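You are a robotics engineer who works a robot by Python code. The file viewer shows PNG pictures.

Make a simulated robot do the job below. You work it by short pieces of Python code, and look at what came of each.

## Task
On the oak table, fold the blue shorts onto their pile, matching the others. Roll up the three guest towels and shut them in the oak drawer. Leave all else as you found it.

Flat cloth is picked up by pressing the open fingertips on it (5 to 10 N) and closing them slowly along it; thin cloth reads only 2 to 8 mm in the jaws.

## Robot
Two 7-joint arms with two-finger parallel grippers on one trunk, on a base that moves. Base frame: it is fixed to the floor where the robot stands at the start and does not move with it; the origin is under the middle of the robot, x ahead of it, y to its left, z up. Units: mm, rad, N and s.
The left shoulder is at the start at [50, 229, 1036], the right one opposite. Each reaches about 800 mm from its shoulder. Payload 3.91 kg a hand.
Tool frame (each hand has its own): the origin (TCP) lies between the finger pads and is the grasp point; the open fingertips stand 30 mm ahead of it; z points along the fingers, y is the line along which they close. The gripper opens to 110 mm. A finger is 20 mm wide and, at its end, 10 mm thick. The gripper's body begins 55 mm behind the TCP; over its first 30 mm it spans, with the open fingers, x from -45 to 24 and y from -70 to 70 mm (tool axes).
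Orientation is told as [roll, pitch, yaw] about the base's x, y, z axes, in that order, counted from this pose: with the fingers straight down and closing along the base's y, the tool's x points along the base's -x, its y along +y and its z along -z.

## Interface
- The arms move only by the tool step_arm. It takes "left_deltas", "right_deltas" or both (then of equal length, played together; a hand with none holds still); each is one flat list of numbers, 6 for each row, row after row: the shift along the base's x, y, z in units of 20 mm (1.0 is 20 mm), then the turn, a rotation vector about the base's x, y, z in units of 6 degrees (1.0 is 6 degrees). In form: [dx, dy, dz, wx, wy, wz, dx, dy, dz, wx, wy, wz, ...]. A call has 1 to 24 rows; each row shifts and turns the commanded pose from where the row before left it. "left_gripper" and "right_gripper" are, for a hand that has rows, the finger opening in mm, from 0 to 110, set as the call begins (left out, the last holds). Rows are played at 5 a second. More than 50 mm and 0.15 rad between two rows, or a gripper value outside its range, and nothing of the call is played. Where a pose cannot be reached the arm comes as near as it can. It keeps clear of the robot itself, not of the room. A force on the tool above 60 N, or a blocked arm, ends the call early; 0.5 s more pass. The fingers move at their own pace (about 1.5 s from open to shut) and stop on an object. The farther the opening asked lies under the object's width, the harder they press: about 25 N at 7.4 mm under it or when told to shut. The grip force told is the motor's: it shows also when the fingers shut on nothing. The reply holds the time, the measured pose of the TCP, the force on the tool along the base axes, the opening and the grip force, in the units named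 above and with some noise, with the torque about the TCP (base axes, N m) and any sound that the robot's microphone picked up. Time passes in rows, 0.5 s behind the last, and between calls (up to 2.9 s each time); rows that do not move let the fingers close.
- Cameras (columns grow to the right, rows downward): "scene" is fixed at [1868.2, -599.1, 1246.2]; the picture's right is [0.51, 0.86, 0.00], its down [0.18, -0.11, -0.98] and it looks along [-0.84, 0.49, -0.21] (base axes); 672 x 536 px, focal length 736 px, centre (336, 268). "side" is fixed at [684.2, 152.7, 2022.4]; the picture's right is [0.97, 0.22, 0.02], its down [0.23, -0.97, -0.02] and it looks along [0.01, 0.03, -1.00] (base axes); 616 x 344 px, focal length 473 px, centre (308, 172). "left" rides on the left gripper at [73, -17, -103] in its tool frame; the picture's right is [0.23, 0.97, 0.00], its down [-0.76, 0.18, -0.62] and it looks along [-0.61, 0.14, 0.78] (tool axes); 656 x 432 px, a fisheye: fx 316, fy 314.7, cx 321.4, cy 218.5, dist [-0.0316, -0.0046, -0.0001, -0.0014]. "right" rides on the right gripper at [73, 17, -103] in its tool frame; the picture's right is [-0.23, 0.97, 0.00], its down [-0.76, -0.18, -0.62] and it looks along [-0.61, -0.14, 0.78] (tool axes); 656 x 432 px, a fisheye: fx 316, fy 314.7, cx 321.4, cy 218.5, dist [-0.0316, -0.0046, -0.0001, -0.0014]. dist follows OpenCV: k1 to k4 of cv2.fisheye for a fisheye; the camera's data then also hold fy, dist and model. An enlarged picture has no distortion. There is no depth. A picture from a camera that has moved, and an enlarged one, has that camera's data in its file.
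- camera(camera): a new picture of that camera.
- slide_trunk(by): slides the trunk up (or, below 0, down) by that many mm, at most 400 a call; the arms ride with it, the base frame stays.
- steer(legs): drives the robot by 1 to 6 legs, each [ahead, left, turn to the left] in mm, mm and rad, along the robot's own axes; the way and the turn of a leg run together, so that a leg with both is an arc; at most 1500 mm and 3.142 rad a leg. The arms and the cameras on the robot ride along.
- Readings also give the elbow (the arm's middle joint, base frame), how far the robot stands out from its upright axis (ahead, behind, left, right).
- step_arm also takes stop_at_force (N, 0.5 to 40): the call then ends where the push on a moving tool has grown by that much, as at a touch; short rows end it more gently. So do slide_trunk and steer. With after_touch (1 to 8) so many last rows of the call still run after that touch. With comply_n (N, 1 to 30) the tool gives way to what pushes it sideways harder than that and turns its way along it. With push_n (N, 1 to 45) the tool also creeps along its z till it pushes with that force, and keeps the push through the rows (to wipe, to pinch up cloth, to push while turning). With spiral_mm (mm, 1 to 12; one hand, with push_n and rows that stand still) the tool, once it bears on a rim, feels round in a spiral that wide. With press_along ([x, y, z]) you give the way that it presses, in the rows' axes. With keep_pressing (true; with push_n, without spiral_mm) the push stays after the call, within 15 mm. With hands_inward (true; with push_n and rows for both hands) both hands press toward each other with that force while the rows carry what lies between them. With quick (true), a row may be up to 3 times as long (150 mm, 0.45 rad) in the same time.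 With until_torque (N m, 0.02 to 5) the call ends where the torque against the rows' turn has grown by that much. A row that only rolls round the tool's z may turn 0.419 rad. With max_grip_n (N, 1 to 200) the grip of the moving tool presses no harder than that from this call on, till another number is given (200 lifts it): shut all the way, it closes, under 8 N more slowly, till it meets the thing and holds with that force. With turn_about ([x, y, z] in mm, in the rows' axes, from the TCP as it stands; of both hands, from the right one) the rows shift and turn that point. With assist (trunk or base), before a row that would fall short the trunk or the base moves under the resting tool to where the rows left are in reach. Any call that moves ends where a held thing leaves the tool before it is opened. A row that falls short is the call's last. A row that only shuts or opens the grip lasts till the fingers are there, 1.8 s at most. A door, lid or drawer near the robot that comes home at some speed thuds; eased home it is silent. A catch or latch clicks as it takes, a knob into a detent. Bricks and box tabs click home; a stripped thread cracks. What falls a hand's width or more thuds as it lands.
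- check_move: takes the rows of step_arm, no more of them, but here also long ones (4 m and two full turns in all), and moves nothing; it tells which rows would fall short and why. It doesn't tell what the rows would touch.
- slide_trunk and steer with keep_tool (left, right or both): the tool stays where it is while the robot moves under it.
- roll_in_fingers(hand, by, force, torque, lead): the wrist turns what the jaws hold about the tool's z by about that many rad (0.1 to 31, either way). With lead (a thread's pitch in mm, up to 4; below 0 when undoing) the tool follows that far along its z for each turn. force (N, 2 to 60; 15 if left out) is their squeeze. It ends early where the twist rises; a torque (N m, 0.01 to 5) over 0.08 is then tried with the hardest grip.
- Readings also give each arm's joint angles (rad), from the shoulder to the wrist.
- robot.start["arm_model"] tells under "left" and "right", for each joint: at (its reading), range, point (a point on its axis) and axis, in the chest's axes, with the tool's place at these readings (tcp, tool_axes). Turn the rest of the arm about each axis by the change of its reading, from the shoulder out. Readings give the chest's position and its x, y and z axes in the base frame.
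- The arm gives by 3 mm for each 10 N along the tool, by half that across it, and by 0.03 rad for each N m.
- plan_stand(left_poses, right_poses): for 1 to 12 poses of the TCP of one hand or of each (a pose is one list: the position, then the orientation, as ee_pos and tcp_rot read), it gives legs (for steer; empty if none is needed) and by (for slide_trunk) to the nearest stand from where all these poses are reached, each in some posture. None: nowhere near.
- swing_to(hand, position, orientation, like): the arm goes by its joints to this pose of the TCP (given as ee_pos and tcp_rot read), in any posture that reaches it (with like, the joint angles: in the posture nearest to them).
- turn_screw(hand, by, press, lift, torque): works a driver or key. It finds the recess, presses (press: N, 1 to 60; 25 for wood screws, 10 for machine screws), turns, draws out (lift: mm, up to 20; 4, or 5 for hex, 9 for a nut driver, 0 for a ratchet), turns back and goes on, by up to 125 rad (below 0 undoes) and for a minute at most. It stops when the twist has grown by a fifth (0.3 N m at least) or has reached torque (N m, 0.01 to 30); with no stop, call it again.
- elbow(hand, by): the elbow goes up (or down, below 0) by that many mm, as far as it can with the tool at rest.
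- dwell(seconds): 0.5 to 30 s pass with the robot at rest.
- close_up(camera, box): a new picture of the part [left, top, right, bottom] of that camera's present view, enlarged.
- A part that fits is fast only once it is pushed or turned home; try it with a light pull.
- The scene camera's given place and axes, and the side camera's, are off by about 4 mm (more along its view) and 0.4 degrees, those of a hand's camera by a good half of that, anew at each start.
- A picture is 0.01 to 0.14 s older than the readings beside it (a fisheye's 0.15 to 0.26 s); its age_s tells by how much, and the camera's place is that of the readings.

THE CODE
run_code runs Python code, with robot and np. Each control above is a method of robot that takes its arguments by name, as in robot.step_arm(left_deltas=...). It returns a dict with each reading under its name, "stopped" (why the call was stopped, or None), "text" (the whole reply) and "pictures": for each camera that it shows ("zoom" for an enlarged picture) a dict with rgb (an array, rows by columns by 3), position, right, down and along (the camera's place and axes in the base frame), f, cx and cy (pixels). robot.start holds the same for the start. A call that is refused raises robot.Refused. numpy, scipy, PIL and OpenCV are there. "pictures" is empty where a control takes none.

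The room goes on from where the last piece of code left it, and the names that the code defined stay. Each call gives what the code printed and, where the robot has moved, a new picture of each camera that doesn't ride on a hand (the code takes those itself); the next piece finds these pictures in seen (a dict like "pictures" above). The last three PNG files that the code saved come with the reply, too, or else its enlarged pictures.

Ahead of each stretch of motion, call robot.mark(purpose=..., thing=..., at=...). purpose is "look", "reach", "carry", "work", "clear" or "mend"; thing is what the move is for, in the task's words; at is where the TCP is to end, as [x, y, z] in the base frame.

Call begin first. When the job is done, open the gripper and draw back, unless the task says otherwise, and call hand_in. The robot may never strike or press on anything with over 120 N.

Request:
begin()

```text
The code runs in /workdir/runs/start0.
clock: 0.0
left_ee_pos: [356.9, 386.6, 985.8]
left_tcp_rot: [0.0, 0.002, -0.007]
left_wrist_force: [0.0, 0.0, 0.0]
left_torque: [0.0, 0.0, 0.0]
left_grip_width: 109.9
left_grip_force: 0.0
left_joint angles: [1.59, 1.379, -1.117, 1.962, 1.768, -2.005, 0.621]
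left_elbow: [126.9, 530.1, 1046.1]
right_ee_pos: [481.5, -17.2, 992.6]
right_tcp_rot: [-0.004, 0.002, 0.006]
right_wrist_force: [0.0, 0.0, 0.0]
right_torque: [0.0, 0.0, 0.0]
right_grip_width: 109.9
right_grip_force: 0.0
right_joint angles: [1.67, 0.183, -1.229, 1.34, -1.555, 1.948, -1.97]
right_elbow: [356.2, -267.4, 1073.1]
trunk travel left (down, up): [-256.0, 247.0]
robot x, y, heading: [1.5, 1.3, -0.001]
stands out: [520.0, 300.0, 590.0, 330.0]
chest position: [0.0, -0.3, 1036.1]
chest axes: [[1.0, 0.0, 0.0], [0.0, 1.0, 0.0], [0.0, 0.0, 1.0]]
at 0 s; pictures: scene, side
```

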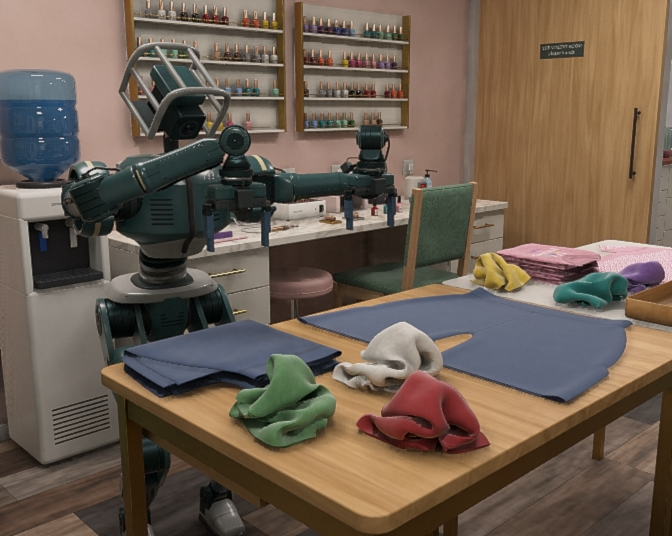

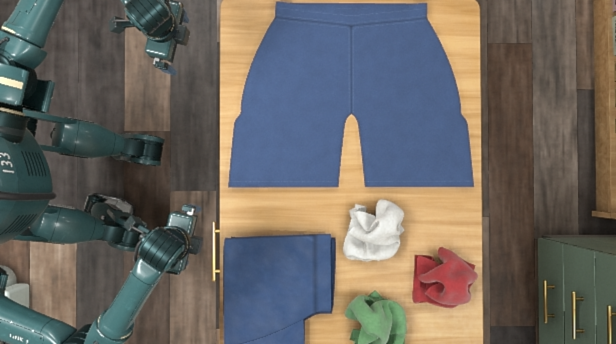

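```python
import numpy as np, json
from PIL import Image
s=robot.start
print({k:(v if k not in('pictures','text','arm_model') else '...') for k,v in s.items()})
print(json.dumps(s['arm_model'],default=lambda o:np.array(o).tolist()))
for c,p in s['pictures'].items():
    print(c,{k:v for k,v in p.items() if k!='rgb'})
r=robot.close_up(camera='scene',box=[90,290,400,470])
Image.fromarray(r['pictures']['zoom']['rgb']).save('a.png')
print({k:v for k,v in r['pictures']['zoom'].items() if k!='rgb'}, r['pictures']['zoom']['rgb'].shape)
r=robot.close_up(camera='side',box=[190,190,500,344])
Image.fromarray(r['pictures']['zoom']['rgb']).save('b.png')
r=robot.close_up(camera='side',box=[190,0,500,200])
Image.fromarray(r['pictures']['zoom']['rgb']).save('c.png')
```

```text
{'stopped': None, 'text': '...', 'clock': 0.0, 'left_ee_pos': [356.9, 386.6, 985.8], 'left_tcp_rot': [0.0, 0.002, -0.007], 'left_wrist_force': [0.0, 0.0, 0.0], 'left_torque': [0.0, 0.0, 0.0], 'left_grip_width': 109.9, 'left_grip_force': 0.0, 'left_joint angles': [1.59, 1.379, -1.117, 1.962, 1.768, -2.005, 0.621], 'left_elbow': [126.9, 530.1, 1046.1], 'right_ee_pos': [481.5, -17.2, 992.6], 'right_tcp_rot': [-0.004, 0.002, 0.006], 'right_wrist_force': [0.0, 0.0, 0.0], 'right_torque': [0.0, 0.0, 0.0], 'right_grip_width': 109.9, 'right_grip_force': 0.0, 'right_joint angles': [1.67, 0.183, -1.229, 1.34, -1.555, 1.948, -1.97], 'right_elbow': [356.2, -267.4, 1073.1], 'trunk travel left (down, up)': [-256.0, 247.0], 'robot x, y, heading': [1.5, 1.3, -0.001], 'stands out': [520.0, 300.0, 590.0, 330.0], 'chest position': [0.0, -0.3, 1036.1], 'chest axes': [[1.0, 0.0, 0.0], [0.0, 1.0, 0.0], [0.0, 0.0, 1.0]], 'pictures': '...', 'arm_model': '...'}
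{"left": {"at": [1.59087, 1.37829, -1.11684, 1.96227, 1.76837, -2.00573, 0.62099], "range": [[-1.15192, 2.96706], [-0.40143, 2.56563], [-2.56563, 2.56563], [0.03491, 2.51327], [-2.86234, 2.86234], [-2.00713, 2.00713], [-3.00197, 3.00197]], "point": [[50.0, 164.6, 0.0], [50.0, 229.0, 0.0], [67.8, 320.3, 0.4], [126.8, 529.8, 10.3], [207.4, 495.5, 54.2], [357.2, 386.6, 139.9], [357.1, 386.6, 84.9]], "axis": [[0.0, -1.0, 0.0], [-0.02, 0.0, 0.9998], [-0.1913, -0.9815, -0.0038], [0.4483, -0.0839, -0.8899], [-0.7341, 0.5335, -0.4201], [-0.5881, -0.8088, 0.0005], [0.0014, -0.0004, 1.0]], "slides": [false, false, false, false, false, false, false], "tcp": [356.9, 386.7, -50.1], "tool_axes": [[-1.0, 0.0076, 0.0014], [0.0076, 1.0, 0.0004], [-0.0014, 0.0004, -1.0]]}, "right": {"at": [1.66941, 0.18274, -1.22836, 1.33989, -1.55526, 1.94779, -1.97013], "range": [[-1.15192, 2.96706], [-0.40143, 2.56563], [-2.56563, 2.56563], [0.03491, 2.51327], [-2.86234, 2.86234], [-2.00713, 2.00713], [-3.00197, 3.00197]], "point": [[50.0, -164.6, 0.0], [50.0, -229.0, 0.0], [141.0, -245.9, 9.0], [356.1, -266.8, 37.1], [408.9, -192.0, 72.3], [481.8, -16.5, 146.5], [481.7, -16.7, 91.5]], "axis": [[0.0, -1.0, 0.0], [0.0985, 0.0, -0.9951], [0.9786, -0.1816, 0.0969], [-0.1535, -0.3301, 0.9314], [0.3576, 0.8601, 0.3638], [-0.9235, 0.3837, 0.0005], [-0.0022, -0.004, -1.0]], "slides": [false, false, false, false, false, false, false], "tcp": [481.4, -17.3, -43.5], "tool_axes": [[-1.0, -0.0056, 0.0023], [-0.0056, 1.0, -0.004], [-0.0022, -0.004, -1.0]]}}
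scene {'position': array([1868.2, -599.1, 1246.2]), 'right': array([0.5058, 0.8626, 0.    ]), 'down': array([ 0.1835, -0.1076, -0.9771]), 'along': array([-0.8429,  0.4943, -0.2127]), 'f': 736.3, 'cx': 336.0, 'cy': 268.0, 'age_s': 0.04}
right {'position': array([ 4.0870e+02, -3.0000e-01,  1.0954e+03]), 'right': array([ 0.2215,  0.9751, -0.0044]), 'down': array([ 0.7647, -0.1709,  0.6213]), 'along': array([ 0.6051, -0.141 , -0.7836]), 'f': 316.0, 'cx': 321.4, 'cy': 218.5, 'fy': 314.7, 'dist': array([-0.0316, -0.0046, -0.0001, -0.0014]), 'model': 'fisheye', 'age_s': 0.252}
left {'position': array([ 283.8,  369.5, 1089.6]), 'right': array([-0.2198,  0.9756,  0.0012]), 'down': array([0.7644, 0.1714, 0.6215]), 'along': array([ 0.6061,  0.1375, -0.7835]), 'f': 316.0, 'cx': 321.4, 'cy': 218.5, 'fy': 314.7, 'dist': array([-0.0316, -0.0046, -0.0001, -0.0014]), 'model': 'fisheye', 'age_s': 0.215}
side {'position': array([ 684.2,  152.7, 2022.4]), 'right': array([0.9743, 0.2247, 0.0183]), 'down': array([ 0.2251, -0.9741, -0.0234]), 'along': array([ 0.0125,  0.0269, -0.9996]), 'f': 472.6, 'cx': 308.0, 'cy': 172.0, 'age_s': 0.044}
{'position': array([1868.2, -599.1, 1246.2]), 'right': array([0.5058, 0.8626, 0.    ]), 'down': array([ 0.1835, -0.1076, -0.9771]), 'along': array([-0.8429,  0.4943, -0.2127]), 'f': 1596.2, 'cx': 533.3, 'cy': 25.2, 'age_s': 0.04} (536, 672, 3)
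at 0 s; pictures: a.png, b.png, c.png
```

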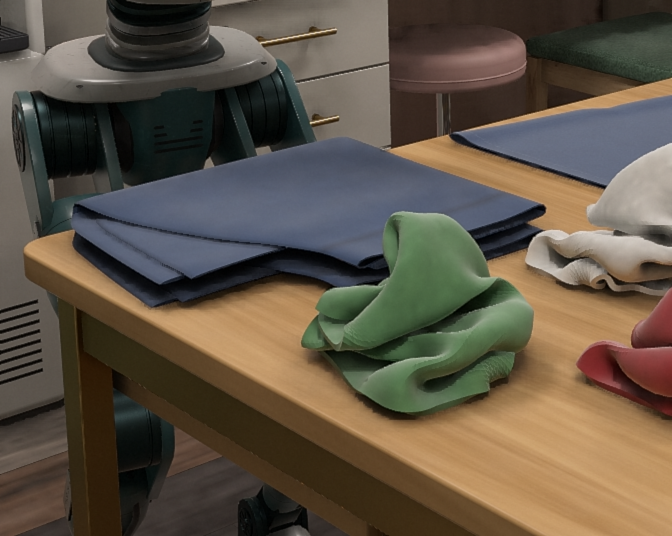

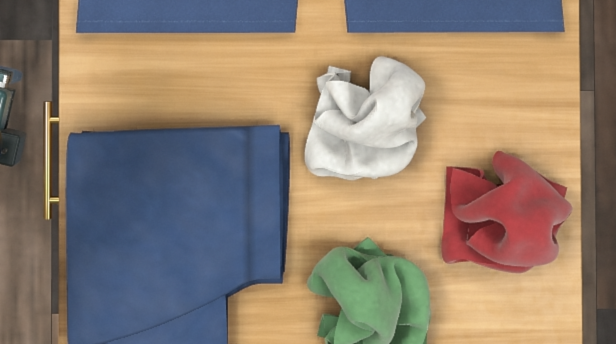

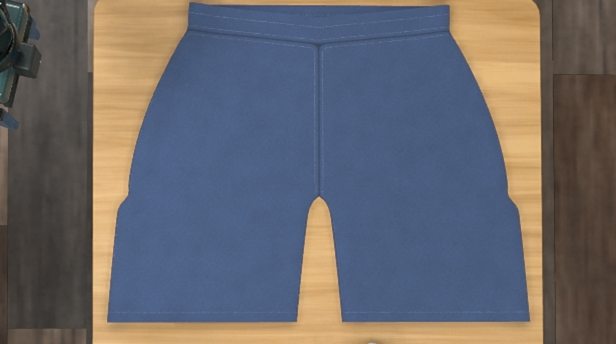

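```python
r=robot.camera(camera='right'); pr=r['pictures']['right']; Image.fromarray(pr['rgb']).resize((1312,864),Image.LANCZOS).save('a.png')
r=robot.camera(camera='left'); pl=r['pictures']['left']; Image.fromarray(pl['rgb']).resize((1312,864),Image.LANCZOS).save('b.png')
r=robot.close_up(camera='scene',box=[110,310,270,410])
Image.fromarray(r['pictures']['zoom']['rgb']).save('c.png')
```

```text
at 0 s; pictures: a.png, b.png, c.png
```

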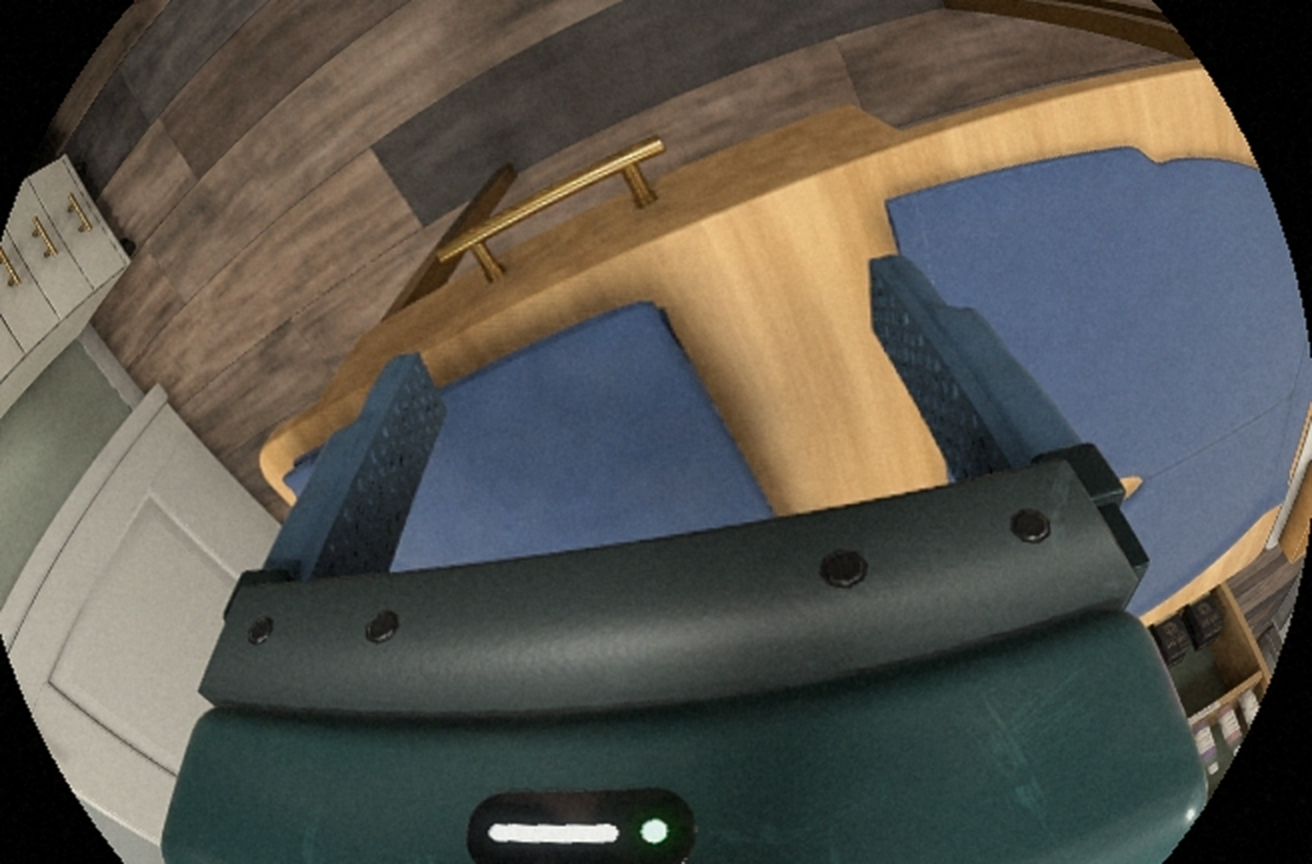

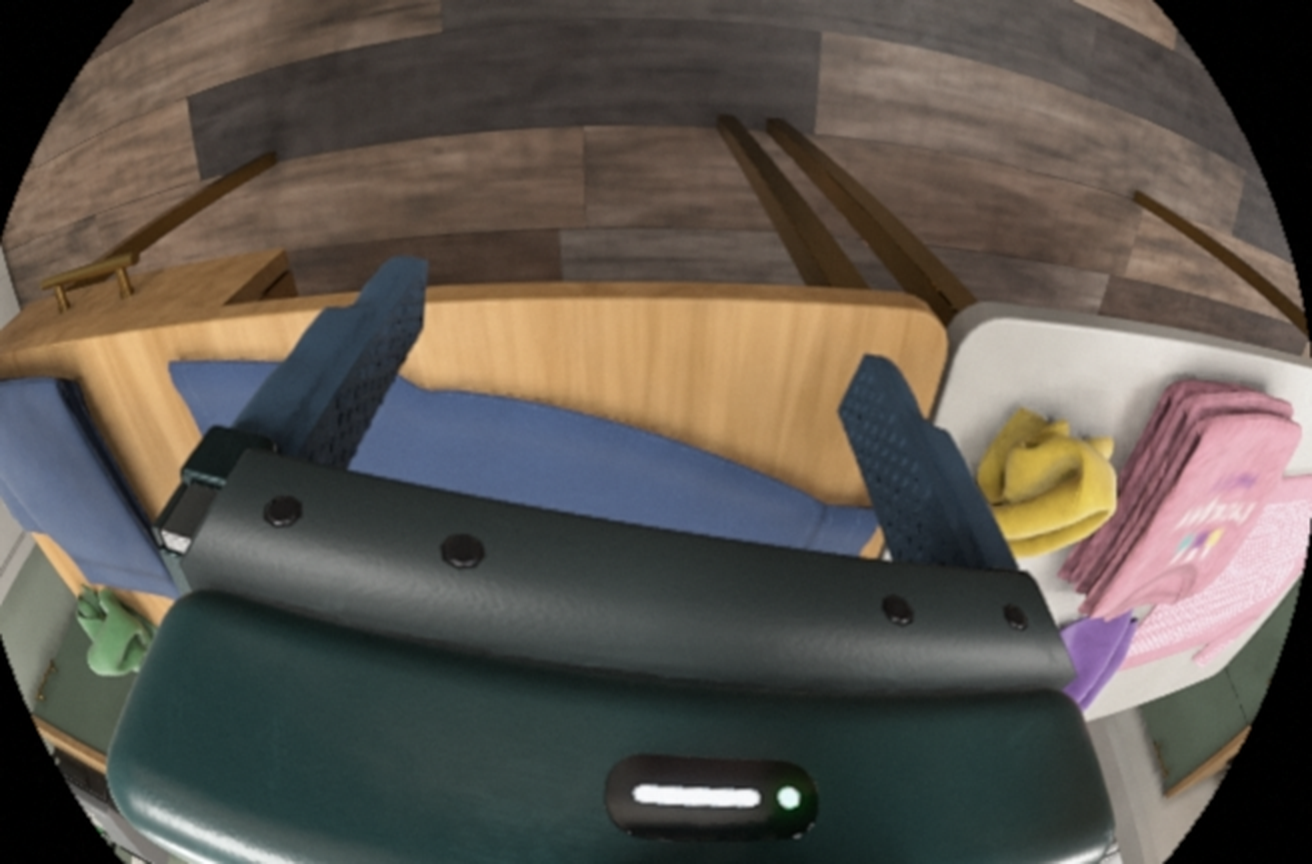

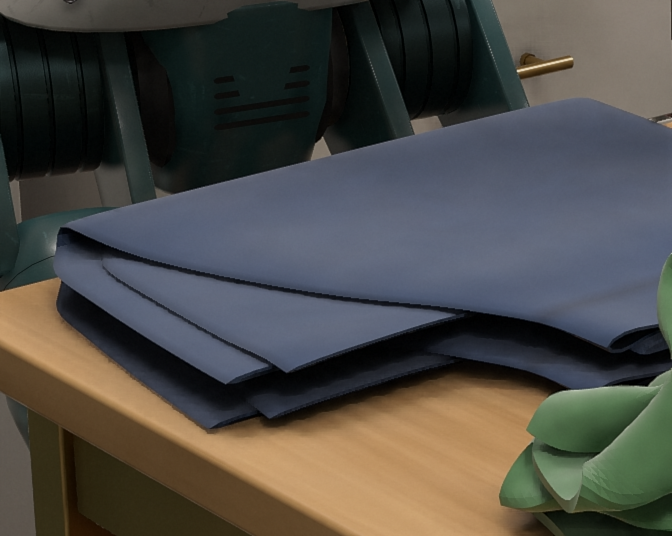

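```python
import cv2
def ray(p,u,v):
    if p.get('model')=='fisheye':
        K=np.array([[p['f'],0,p['cx']],[0,p['fy'],p['cy']],[0,0,1.]])
        xy=cv2.fisheye.undistortPoints(np.array([[[u,v]]],float),K,np.array(p['dist'],float))[0,0]
    else: xy=[(u-p['cx'])/p['f'],(v-p['cy'])/p['f']]
    d=np.array(p['along'])+xy[0]*np.array(p['right'])+xy[1]*np.array(p['down'])
    return np.array(p['position'],float),d/np.linalg.norm(d)
def onz(p,u,v,z):
    o,d=ray(p,u,v); return o+d*(z-o[2])/d[2]
def tri(*obs):
    A=np.zeros((3,3));b=np.zeros(3);R=[]
    for p,u,v in obs:
        o,d=ray(p,u,v);M=np.eye(3)-np.outer(d,d);A+=M;b+=M@o;R.append((o,M))
    x=np.linalg.solve(A,b); return x,[round(float(np.linalg.norm(M@(x-o))),1) for o,M in R]
def proj(p,X):
    X=np.atleast_2d(np.array(X,float))-np.array(p['position'])
    c=np.stack([X@np.array(p['right']),X@np.array(p['down']),X@np.array(p['along'])],1)
    if p.get('model')=='fisheye':
        r=np.hypot(c[:,0],c[:,1]);th=np.arctan2(r,c[:,2]);k=p['dist']
        td=th*(1+k[0]*th**2+k[1]*th**4+k[2]*th**6+k[3]*th**8)
        return np.stack([p['cx']+p['f']*td*c[:,0]/np.maximum(r,1e-9),p['cy']+p['fy']*td*c[:,1]/np.maximum(r,1e-9)],1)
    return np.stack([p['cx']+p['f']*c[:,0]/c[:,2],p['cy']+p['f']*c[:,1]/c[:,2]],1)
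def zoom(cam,box,name=None,scale=1):
    z=robot.close_up(camera=cam,box=box)['pictures']['zoom']
    if name:
        im=Image.fromarray(z['rgb'])
        if scale!=1: im=im.resize((int(im.width*scale),int(im.height*scale)),Image.LANCZOS)
        im.save(name)
    return z
np.set_printoptions(precision=1,suppress=True)
S0=s['pictures']['scene'];T0=s['pictures']['side']
print(tri((S0,298,318),(T0,229,187)))
print(tri((S0,566,403),(T0,474,187)))
print(tri((S0,633,322),(T0,427,4)))
print(tri((S0,480,288),(T0,276,2)))
print(tri((S0,298,318),(T0,229,187),(pr,887/2,201/2),(pl,170/2,361/2)))
print('handle ends',tri((T0,214,222),(pr,661/2,146/2),(pl,135/2,259/2)),tri((T0,214,281),(pr,440/2,257/2),(pl,43/2,283/2)))
z1=zoom('scene',[220,300,360,410],'a.png',1.5)
z2=zoom('side',[205,225,345,344],'b.png',2)
z3=zoom('scene',[280,260,672,460],'c.png',1.5)
```

```text
(array([510.3, 102.3, 803.8]), [0.1, 0.1])
(array([1129. ,  245. ,  801.4]), [0.3, 0.3])
(array([904.6, 683.3, 807.9]), [2.0, 2.0])
(array([522.3, 598. , 810.5]), [3.8, 3.8])
(array([511.9, 100.4, 804.1]), [1.1, 2.3, 3.3, 1.4])
handle ends (array([483.3,  -5.9, 717.1]), [3.9, 4.8, 1.6]) (array([ 518.4, -162.9,  716.2]), [2.4, 5.1, 3.2])
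at 0 s; pictures: a.png, b.png, c.png
```

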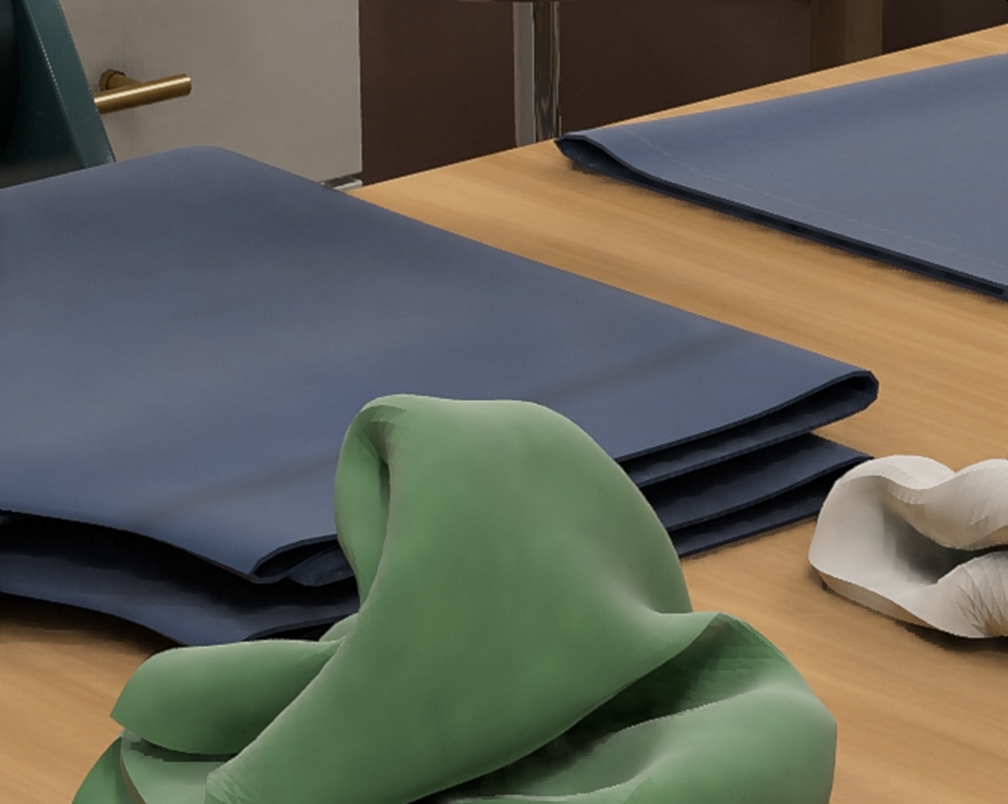

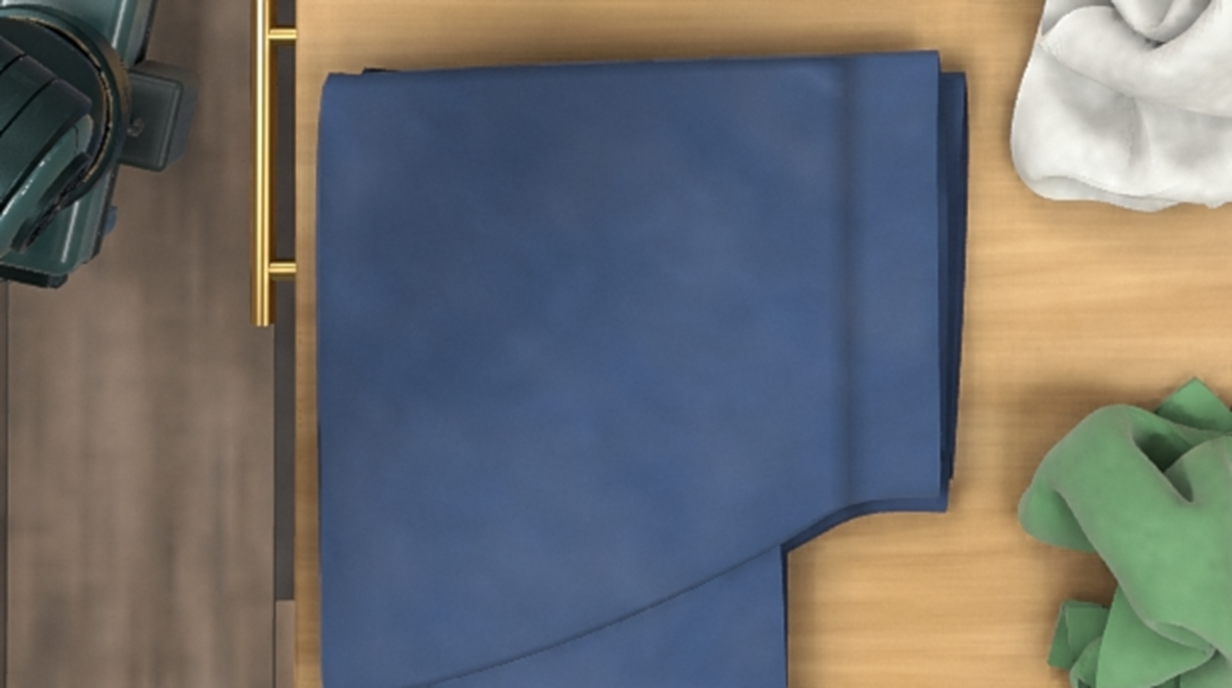

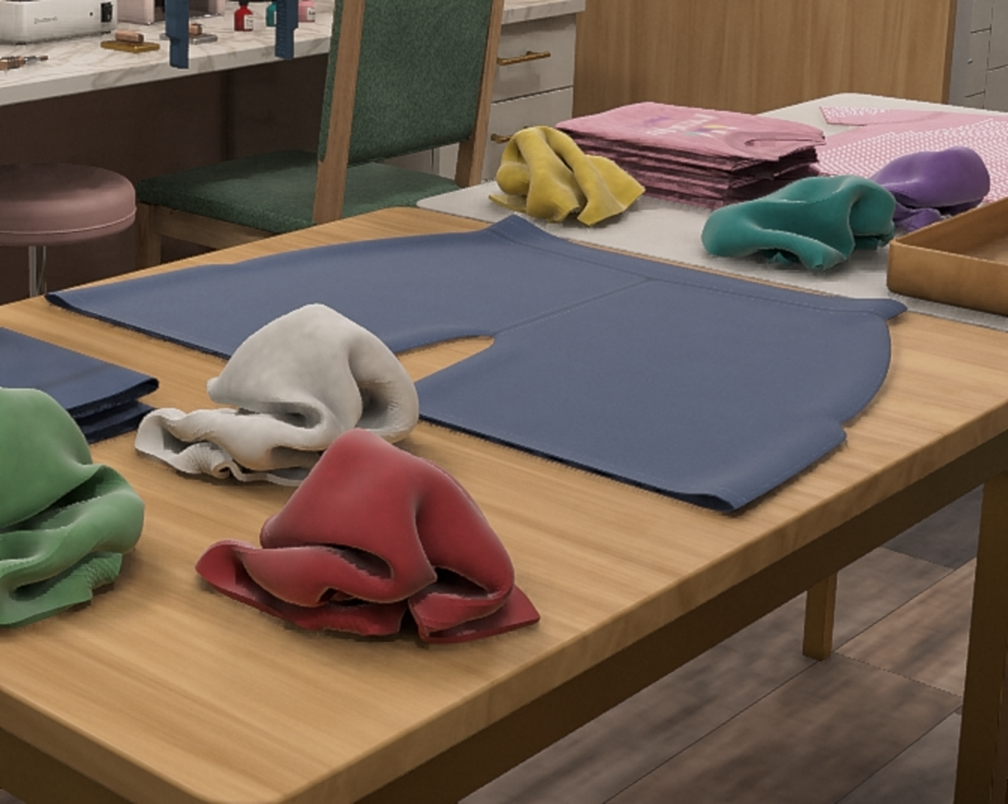

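```python
from PIL import ImageDraw
ZT=795.
zs=zoom('side',[190,0,500,173]); zs2=zoom('side',[190,171,500,344])
# table edges
for px in [(220,10),(220,340),(480.5,15),(484,340)]:
    print(px,onz(T0,*px,ZT))
a=onz(T0,220,10,ZT);b=onz(T0,220,340,ZT);print(np.degrees(np.arctan2(*(a-b)[[1,0]]))-90)
a=onz(T0,480.5,15,ZT);b=onz(T0,484,340,ZT);print(np.degrees(np.arctan2(*(a-b)[[1,0]]))-90)
TH=np.radians(13.0)
def setframe(th):
    global TH,U,V,RT
    TH=th;U=np.array([np.cos(TH),np.sin(TH),0]);V=np.array([-np.sin(TH),np.cos(TH),0]);RT=np.stack([U,V,[0,0,1.]],1)
setframe(TH)
def W(p): return np.array(p,float)@RT.T
def Tb(p): return np.array(p,float)@RT
def rect(p,ur,vr,z,sc=1.5,grid=50,name=None):
    us=np.arange(ur[0],ur[1],1/sc);vs=np.arange(vr[1],vr[0],-1/sc)
    uu,vv=np.meshgrid(us,vs);P=W(np.stack([uu.ravel(),vv.ravel(),np.full(uu.size,z)],1))
    q=proj(p,P).astype(np.float32)
    im=cv2.remap(p['rgb'],q[:,0].reshape(uu.shape),q[:,1].reshape(uu.shape),cv2.INTER_CUBIC)
    I=Image.fromarray(im)
    if grid:
        d=ImageDraw.Draw(I,'RGBA')
        for u in range(int(np.ceil(ur[0]/grid)*grid),int(ur[1]),grid):
            x=(u-ur[0])*sc;d.line([(x,0),(x,I.height)],fill=(255,255,255,60));d.text((x+2,2),str(u),fill=(255,255,0,255))
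        for v in range(int(np.ceil(vr[0]/grid)*grid),int(vr[1]),grid):
            y=(vr[1]-v)*sc;d.line([(0,y),(I.width,y)],fill=(255,255,255,60));d.text((2,y+1),str(v),fill=(255,255,0,255))
    if name:I.save(name)
    return I
rect(T0,(450,1220),(-460,520),800,sc=1.2,name='a.png')
rect(S0,(450,1220),(-650,560),795,sc=1.0,name='b.png')
z=zoom('scene',[60,200,330,536],'c.png',1.5)
```

```text
(220, 10) [380.6 546.2 795. ]
(220, 340) [ 576.3 -285.7  795. ]
(480.5, 15) [1049.7  691.6  795. ]
(484, 340) [1242.5 -136.3  795. ]
13.236218617015425
13.110838737957309
at 0 s; pictures: a.png, b.png, c.png
```

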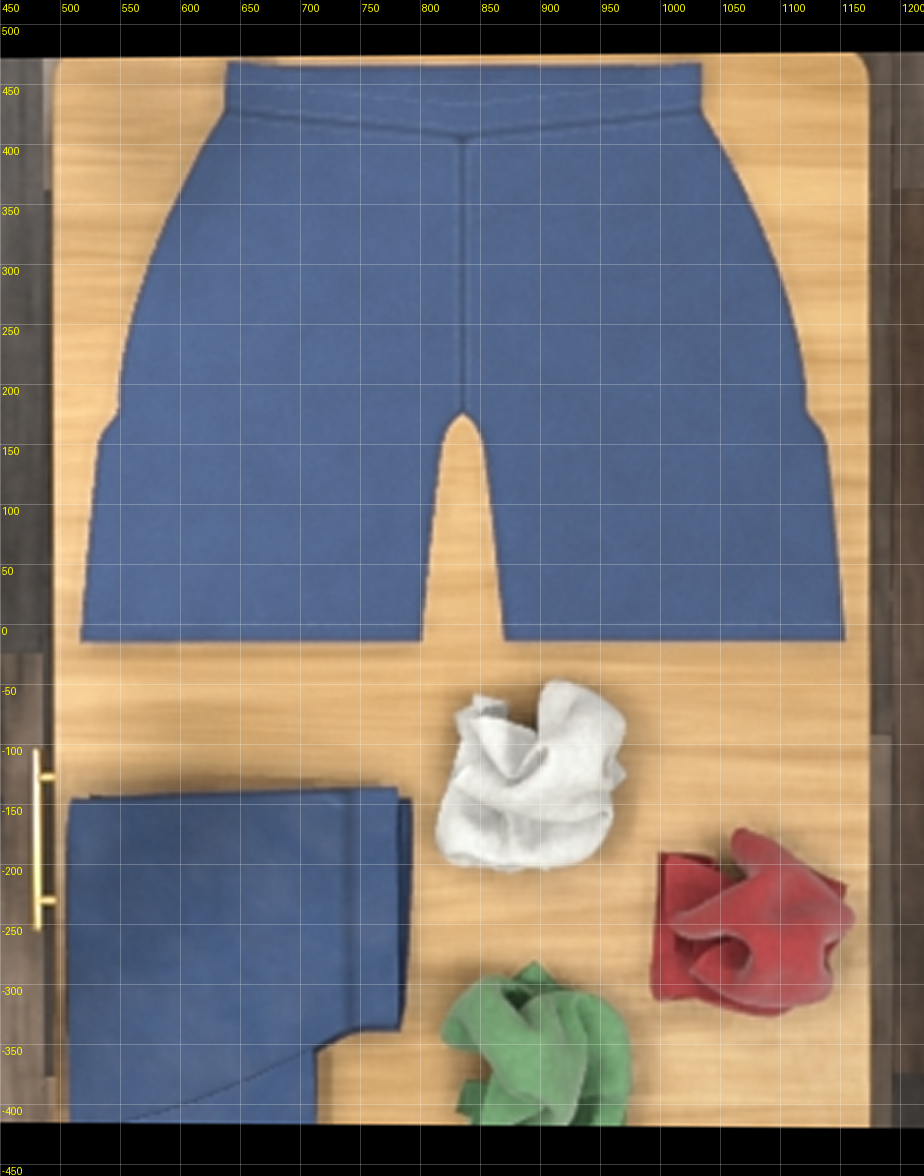

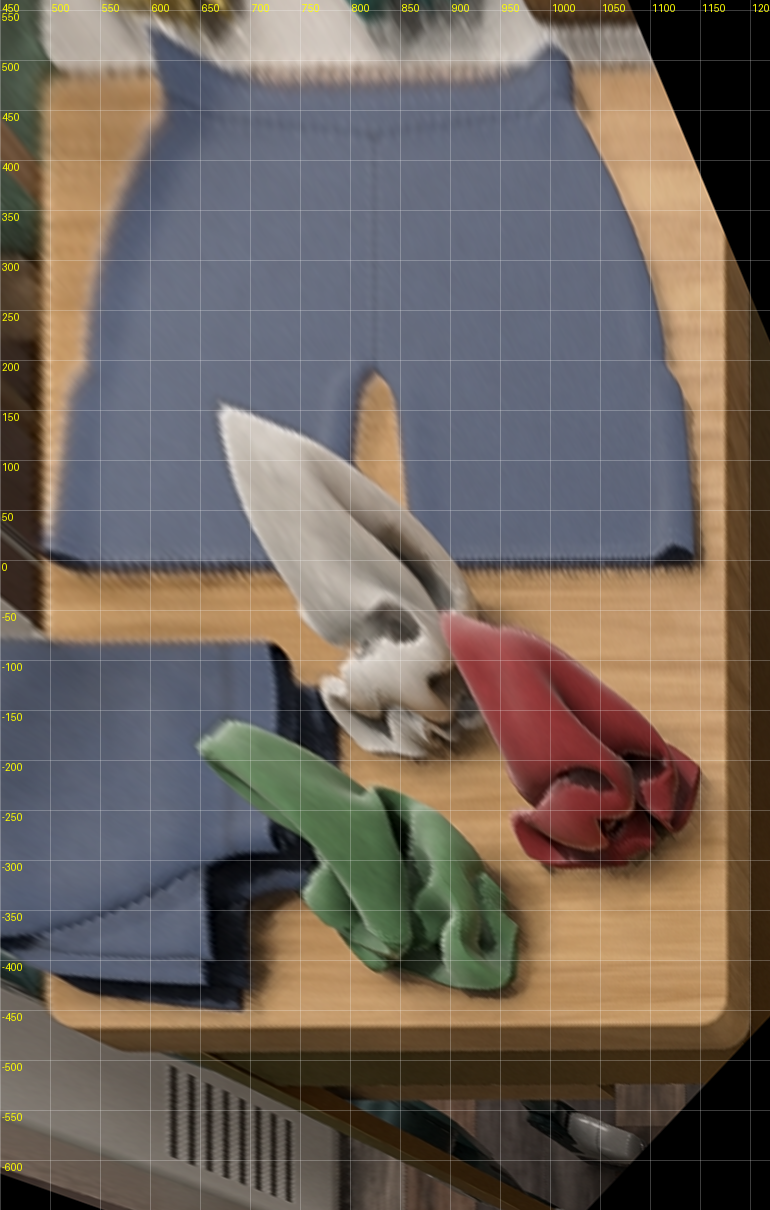

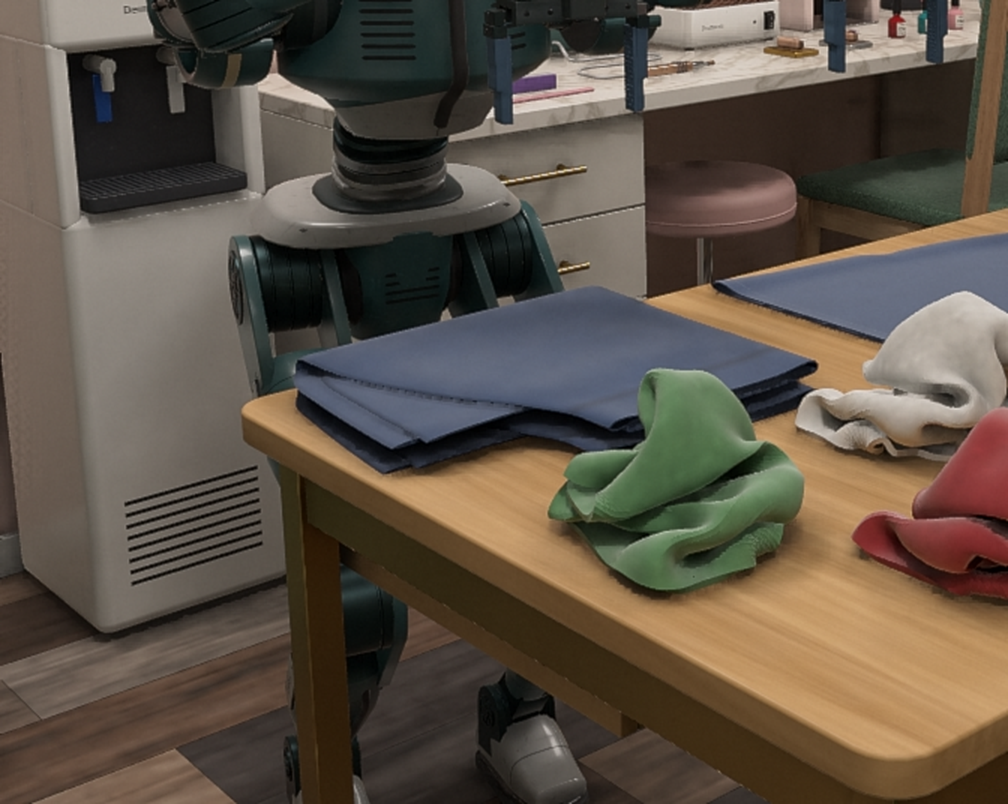

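```python
from scipy.spatial.transform import Rotation as Rot, Slerp
from scipy.optimize import least_squares
setframe(np.radians(13.1))
R0=np.diag([-1.,1,-1])
AM=s['arm_model']
def rpy2R(r): return Rot.from_euler('xyz',r).as_matrix()@R0
def R2rpy(R): return Rot.from_matrix(R@R0).as_euler('xyz')
def rv(v): return Rot.from_rotvec(v).as_matrix()
def Rt(yaw=0,ru=0,rvv=0):
    # hand down, yawed (deg) in the table frame, then tilted about table u, then table v
    return RT@rv([0,np.radians(rvv),0])@rv([np.radians(ru),0,0])@rv([0,0,np.radians(yaw)])@R0
def fk(h,q):
    m=AM[h];R=np.eye(3);t=np.zeros(3);pts=[]
    for i in range(7):
        a=np.array(m['axis'][i]);a/=np.linalg.norm(a);p=np.array(m['point'][i])
        pts.append(R@p+t)
        Ri=rv(a*(q[i]-m['at'][i]));t=t+R@(p-Ri@p);R=R@Ri
    return R@np.array(m['tcp'])+t,R@np.array(m['tool_axes']).T,pts
def ik(h,p,R,q0,base,w=0.02):
    # base=(x,y,heading,chest z); p,R in base frame
    Rb=rv([0,0,base[2]]);pl=Rb.T@(np.array(p)-[base[0],base[1],base[3]]);Rl=Rb.T@R
    rg=np.array(AM[h]['range']);q0=np.clip(q0,rg[:,0]+1e-3,rg[:,1]-1e-3)
    def f(q):
        a,b,_=fk(h,q);return np.r_[(a-pl)/100,Rot.from_matrix(b@Rl.T).as_rotvec()*2,w*(q-q0)]
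    r=least_squares(f,q0,bounds=(rg[:,0],rg[:,1]))
    return r.x,np.linalg.norm(r.fun[:3])*100,np.linalg.norm(r.fun[3:6])/2
def stand(u,v,hd=0,z=1036): 
    p=W([u,v,0]);return (p[0],p[1],TH+np.radians(hd),z)
np.set_printoptions(precision=2,suppress=True,linewidth=160)
for h in('left','right'):
    a,b,pts=fk(h,AM[h]['at']);print(h,a,np.linalg.norm(pts[3]-pts[1]),np.linalg.norm(pts[5]-pts[3]))
qL=np.array(AM['left']['at']);qR=np.array(AM['right']['at'])
for yl,yr in[(90,90),(-90,-90)]:
    print('yaw',yl,yr)
    ql,qr=qL,qR
    for st,L,Rr in[(130,(657,440,830),(535,15,830)),(130,(470,440,930),(380,15,980)),(130,(520,440,1000),(450,15,1100)),(300,(690,440,1000),(650,15,1110)),(300,(780,440,840),(900,15,840))]:
        b=stand(st,228)
        ql,e1,e2=ik('left',W(L),Rt(yl),ql,b);qr,e3,e4=ik('right',W(Rr),Rt(yr),qr,b)
        print(st,ql,round(e1,1),round(e2,2),'|',qr,round(e3,1),round(e4,2))
```

```text
left [356.9 386.7 -50.1] 310.62029875718036 300.643576349138
right [481.4 -17.3 -43.5] 310.6484508250444 300.6974226693671
yaw 90 90
130 [ 1.34  0.67 -1.28  1.48  1.38 -1.7   2.34] 0.0 0.0 | [ 2.3   0.56 -2.57  2.27 -1.72  0.85 -3.  ] 33.3 0.31
130 [ 1.48  0.99 -1.15  2.24  1.75 -1.87  2.84] 0.0 0.0 | [ 1.51  0.94 -0.85  2.49 -1.03  2.01 -3.  ] 13.4 0.06
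130 [ 1.64  0.86 -1.13  1.96  1.81 -2.01  2.73] 0.0 0.0 | [ 1.94  0.84 -1.06  2.11 -0.93  2.01 -3.  ] 44.3 0.23
300 [ 1.64  0.86 -1.13  1.96  1.81 -2.01  2.73] 0.0 0.0 | [ 1.95  0.81 -1.09  2.03 -0.99  2.01 -3.  ] 52.6 0.3
300 [ 1.38  0.78 -1.34  1.71  1.45 -1.69  2.47] 0.0 0.0 | [ 2.12  0.41 -2.57  1.76 -1.83  0.67 -3.  ] 51.1 0.6
yaw -90 -90
130 [ 1.42  0.68 -1.39  1.48  1.44 -1.64 -0.79] 0.0 0.0 | [ 1.26  0.92 -1.26  2.03 -1.71  1.71 -0.5 ] 0.0 0.0
130 [ 1.58  1.01 -1.26  2.24  1.77 -1.81 -0.32] 0.0 0.0 | [ 1.66  1.06 -1.03  2.46 -1.04  1.91 -0.06] 0.0 0.0
130 [ 1.71  0.88 -1.22  1.96  1.84 -1.96 -0.42] 0.0 0.0 | [ 2.15  0.91 -1.35  1.97 -0.93  2.01 -0.32] 0.0 0.0
300 [ 1.71  0.88 -1.22  1.96  1.84 -1.96 -0.42] 0.0 0.0 | [ 2.18  0.86 -1.43  1.85 -0.97  2.01 -0.42] 0.0 0.0
300 [ 1.45  0.79 -1.42  1.71  1.49 -1.64 -0.66] 0.0 0.0 | [ 1.65  0.47 -1.75  1.03 -1.44  1.48 -1.02] 0.0 0.0
at 0 s; pictures: none, as the robot has not moved
```

```python
x,e=tri((S0,499,272),(pl,1040/2,475/2));print('yellow',Tb(x),e)
x,e=tri((S0,490,253),(pl,1040/2,500/2));print('yellow top',Tb(x),e)
print('yellow base edge',Tb(onz(pl,980/2,480/2,810)),Tb(onz(pl,1025/2,408/2,800)),Tb(onz(pl,1020/2,555/2,820)))
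z1=zoom('side',[0,80,230,280],'a.png',2)
z2=zoom('scene',[60,100,300,340],'b.png',1.5)
print(robot.check_move(left_deltas=[0,0,0,0,0,-15],right_deltas=[0,0,0,0,0,-15])['text'])
```

```text
yellow [619.45 576.35 821.78] [10.5, 10.5]
yellow top [604.72 548.07 868.31] [16.7, 16.7]
yellow base edge [621.   521.85 810.  ] [567.6  544.05 800.  ] [693.82 586.53 820.  ]
every row is in reach
at 0 s; pictures: scene, side, a.png, b.png
```

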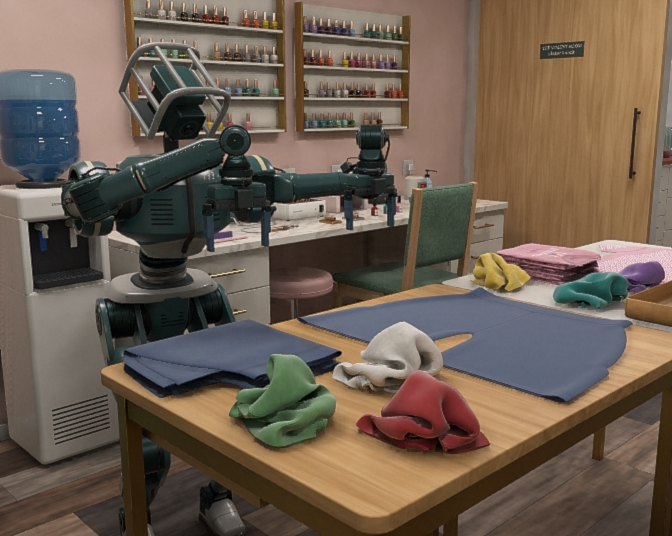

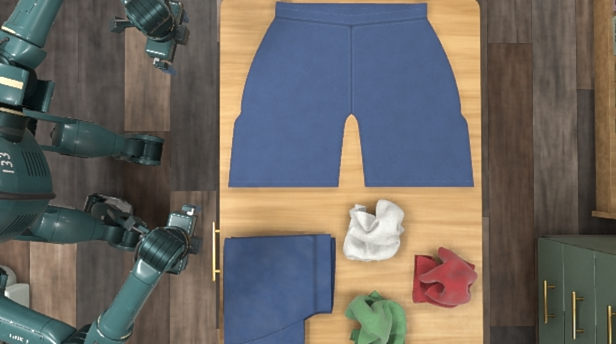

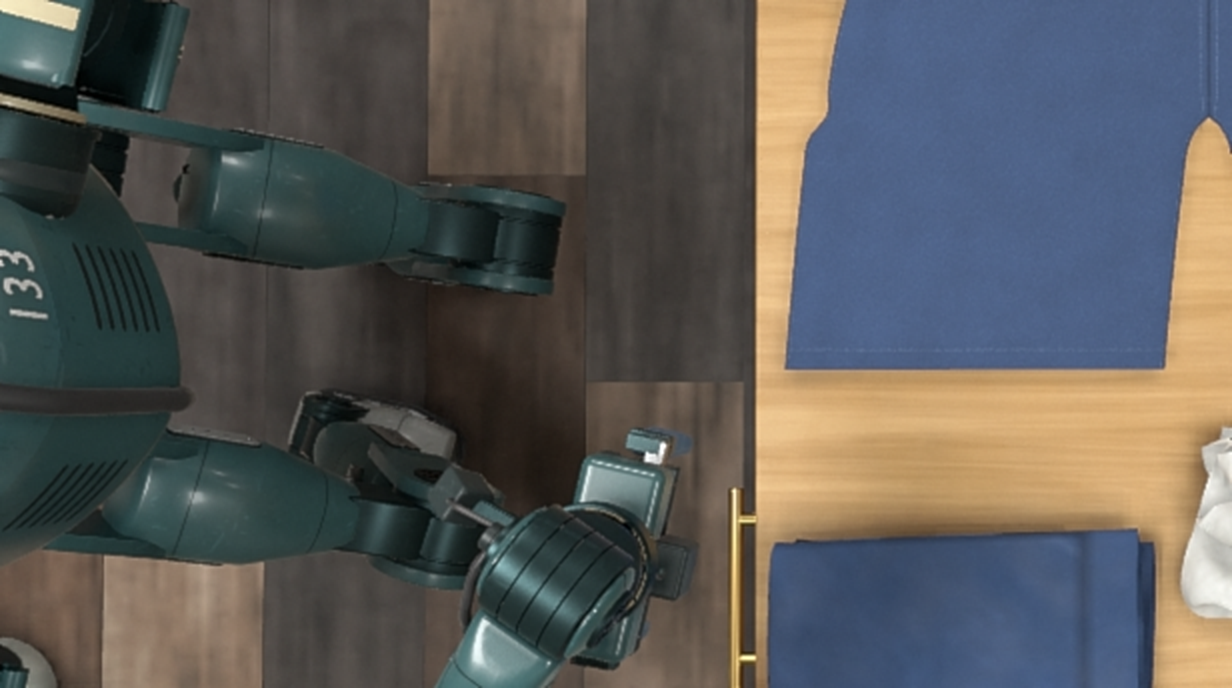

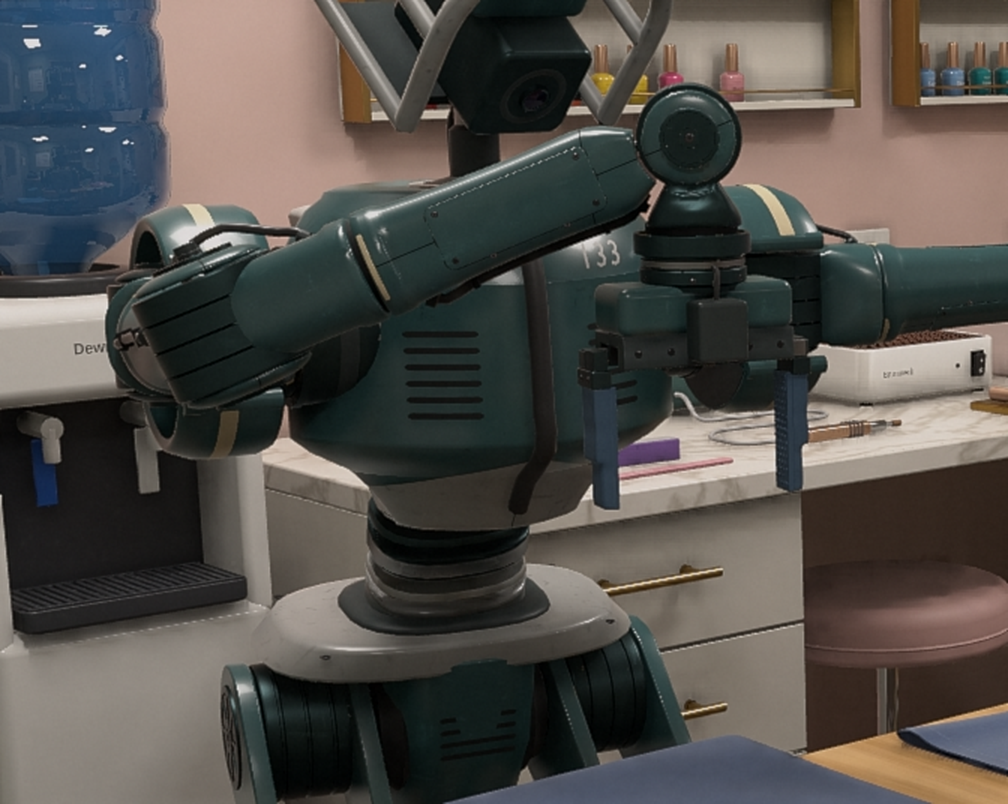

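```python
from scipy.interpolate import PchipInterpolator, CubicSpline
last=s
def upd(r):
    global last
    if 'left_ee_pos' in r: last=r
    return r
def pose(h): return Tb(last[h+'_ee_pos']),rpy2R(last[h+'_tcp_rot'])
def base():
    x,y,hd=last['robot x, y, heading'];return (x,y,hd,last['chest position'][2])
def show(r=None):
    r=r or last
    for h in('left','right'):
        R=RT.T@rpy2R(r[h+'_tcp_rot'])
        print(h[0].upper(),Tb(r[h+'_ee_pos']).round(1),'z',R[:,2].round(2),'y',R[:,1].round(2),'F',Tb(r[h+'_wrist_force']).round(1),'w',r[h+'_grip_width'],'g',r[h+'_grip_force'],'q',np.array(r[h+'_joint angles']).round(2))
    b=r['robot x, y, heading'];print('base',Tb([b[0],b[1],0])[:2].round(1),round(np.degrees(b[2]-TH),1),'chest z',r['chest position'][2],'t',r['clock'],'stopped',r['stopped'])
    extra=[l for l in r['text'].split('\n') if not l.startswith(('left_','right_','clock','trunk travel','robot x','stands out','chest '))]
    if extra: print('  >>',' | '.join(extra))
def drive(u,v,hd=0,**kw):
    x,y,h0=last['robot x, y, heading'];t=W([u,v,0]);dth=TH+np.radians(hd)-h0
    d=rv([0,0,-(h0+dth/2)])@np.array([t[0]-x,t[1]-y,0])/np.sinc(dth/2/np.pi)
    return upd(robot.steer(legs=[[float(d[0]),float(d[1]),float(dth)]],**kw))
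def mark(p,thing,at): robot.mark(purpose=p,thing=thing,at=[float(x) for x in W(at)])
def plan(L=None,R=None,step=40,rot=0.12,ease=True,n=None):
    # waypoints: (pos in table frame, R in base frame or None); returns per-hand pose lists
    P={};K=max(len(w) for w in(L,R) if w)
    for h,w in(('left',L),('right',R)):
        if not w: continue
        p0,Ra=pose(h);ps=[p0];Rs=[Ra]
        for p,Rm in w: ps.append(np.array(p,float));Rs.append(Rs[-1] if Rm is None else Rm)
        assert len(ps)==K+1
        P[h]=(np.array(ps),Rot.from_matrix(np.array(Rs)))
    seg=np.zeros(K)
    for h,(ps,Rs) in P.items():
        seg=np.maximum(seg,np.maximum(np.linalg.norm(np.diff(ps,axis=0),axis=1)/step,(Rs[1:]*Rs[:-1].inv()).magnitude()/rot))
    t=np.r_[0,np.cumsum(np.maximum(seg,1e-3))];td=np.linspace(0,t[-1],600)
    F={h:(PchipInterpolator(t,ps,axis=0),Slerp(t,Rs)) for h,(ps,Rs) in P.items()}
    m=np.zeros(599)
    for h,(fp,fr) in F.items():
        rr=fr(td);m=np.maximum(m,np.maximum(np.linalg.norm(np.diff(fp(td),axis=0),axis=1)/step,(rr[1:]*rr[:-1].inv()).magnitude()/rot))
    c=np.r_[0,np.cumsum(m+1e-9)]
    if n is None: n=max(1,int(np.ceil(c[-1]+(1.2 if ease and c[-1]>1.5 else 0))))
    w=np.ones(n)
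    if ease and n>=4: w[0]=.5;w[-1]=.35
    ts=np.clip(np.interp(np.r_[0,np.cumsum(w)]/w.sum()*c[-1],c,td),0,t[-1])
    return {h:(fp(ts),fr(ts)) for h,(fp,fr) in F.items()}
def rows_of(pl):
    return {h:np.c_[W(np.diff(ps,axis=0))/20,(Rs[1:]*Rs[:-1].inv()).as_rotvec()/np.radians(6)] for h,(ps,Rs) in pl.items()}
def play(rows,lg=None,rg=None,check=True,dry=False,**kw):
    n=len(next(iter(rows.values())));k=int(np.ceil(n/24));idx=np.array_split(np.arange(n),k)
    for j,ii in enumerate(idx):
        a={h+'_deltas':[float(x) for x in r[ii].ravel()] for h,r in rows.items()}
        if check or dry:
            t=robot.check_move(**a)['text']
            if dry: print(n,'rows:',t);return
            if 'every row is in reach' not in t: raise RuntimeError('not played: '+t)
        if j==0:
            if lg is not None:a['left_gripper']=lg
            if rg is not None:a['right_gripper']=rg
        r=upd(robot.step_arm(**a,**kw))
        if r['stopped']: break
    return r
def go(L=None,R=None,step=40,rot=0.12,ease=True,n=None,**kw):
    return play(rows_of(plan(L,R,step,rot,ease,n)),**kw)
def still(hs,n=1,**kw): return play({h:np.zeros((n,6)) for h in hs},check=False,**kw)
def cam(c,name=None,sc=1.5):
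    p=robot.camera(camera=c)['pictures'][c]
    if name: Image.fromarray(p['rgb']).resize((int(p['rgb'].shape[1]*sc),int(p['rgb'].shape[0]*sc)),Image.LANCZOS).save(name)
    return p
mark('reach','blue shorts',(535,15,900))
drive(70,228);show()
upd(robot.slide_trunk(by=100));show()
```

```text
L [424.4 613.7 985.7] z [-0. -0. -1.] y [ 0.01  1.   -0.  ] F [ 0.4  0.3 -0.1] w 109.9 g 0.1 q [ 1.59  1.38 -1.12  1.96  1.77 -2.    0.62]
R [549.5 209.7 992.6] z [-0.   -0.01 -1.  ] y [-0.01  1.   -0.  ] F [ 0.2  0.1 -0.3] w 109.9 g 0.0 q [ 1.67  0.18 -1.23  1.34 -1.56  1.95 -1.97]
base [ 66.8 223.4] -0.1 chest z 1036.0 t 2.5 stopped None
L [ 424.3  612.5 1085.2] z [-0.  0. -1.] y [0.01 1.   0.  ] F [0.1 0.2 0.2] w 109.9 g 0.1 q [ 1.62  1.38 -1.14  1.96  1.77 -2.    0.62]
R [ 549.7  208.6 1091.9] z [-0. -0. -1.] y [-0.01  1.   -0.  ] F [ 0.5 -0.1 -0.1] w 109.9 g 0.1 q [ 1.67  0.18 -1.23  1.34 -1.55  1.95 -1.97]
base [ 66.8 223. ] -0.1 chest z 1134.3 t 4.5 stopped None
at 4 s; pictures: scene, side
```

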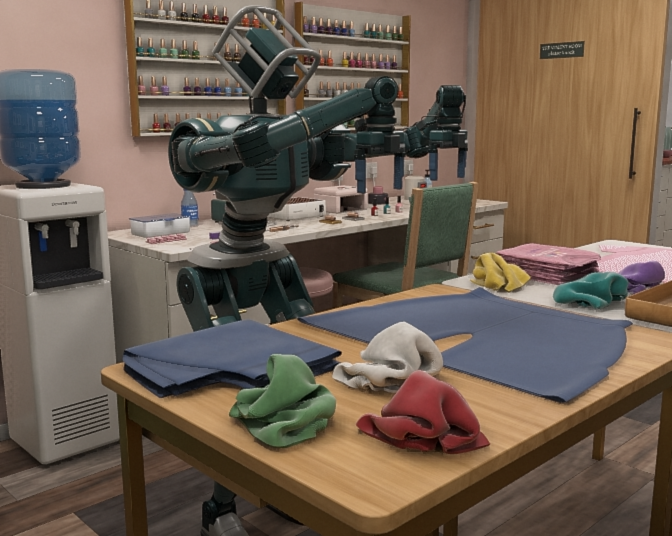

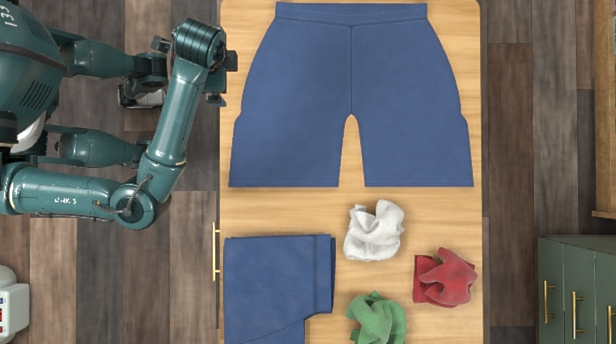

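```python
mark('reach','blue shorts',(535,15,830))
go(L=[((620,460,960),Rt(-70)),((655,442,870),Rt(-90))],R=[((538,40,960),Rt(-70)),((535,15,870),Rt(-90))],lg=46,rg=46);show()
pl=cam('left','a.png');pr=cam('right','b.png')
```

```text
L [655.4 441.9 870.8] z [-0.  0. -1.] y [1. 0. 0.] F [0.4 0.5 0.1] w 46.2 g 0.1 q [ 1.37  0.5  -1.46  1.09  1.41 -1.51 -1.  ]
R [535.3  16.  870.3] z [-0. -0. -1.] y [ 1.  0. -0.] F [-1.3 -0.3 -0.7] w 45.8 g 0.0 q [ 1.47  0.8  -1.67  1.74 -1.67  1.41 -0.62]
base [ 66.8 223. ] -0.1 chest z 1136.5 t 8.5 stopped None
  >> left joints allow a turn about the tool's z of: [1.92, -4.014] | right joints allow a turn about the tool's z of: [3.665, -2.269]
at 9 s; pictures: scene, side, a.png, b.png
```

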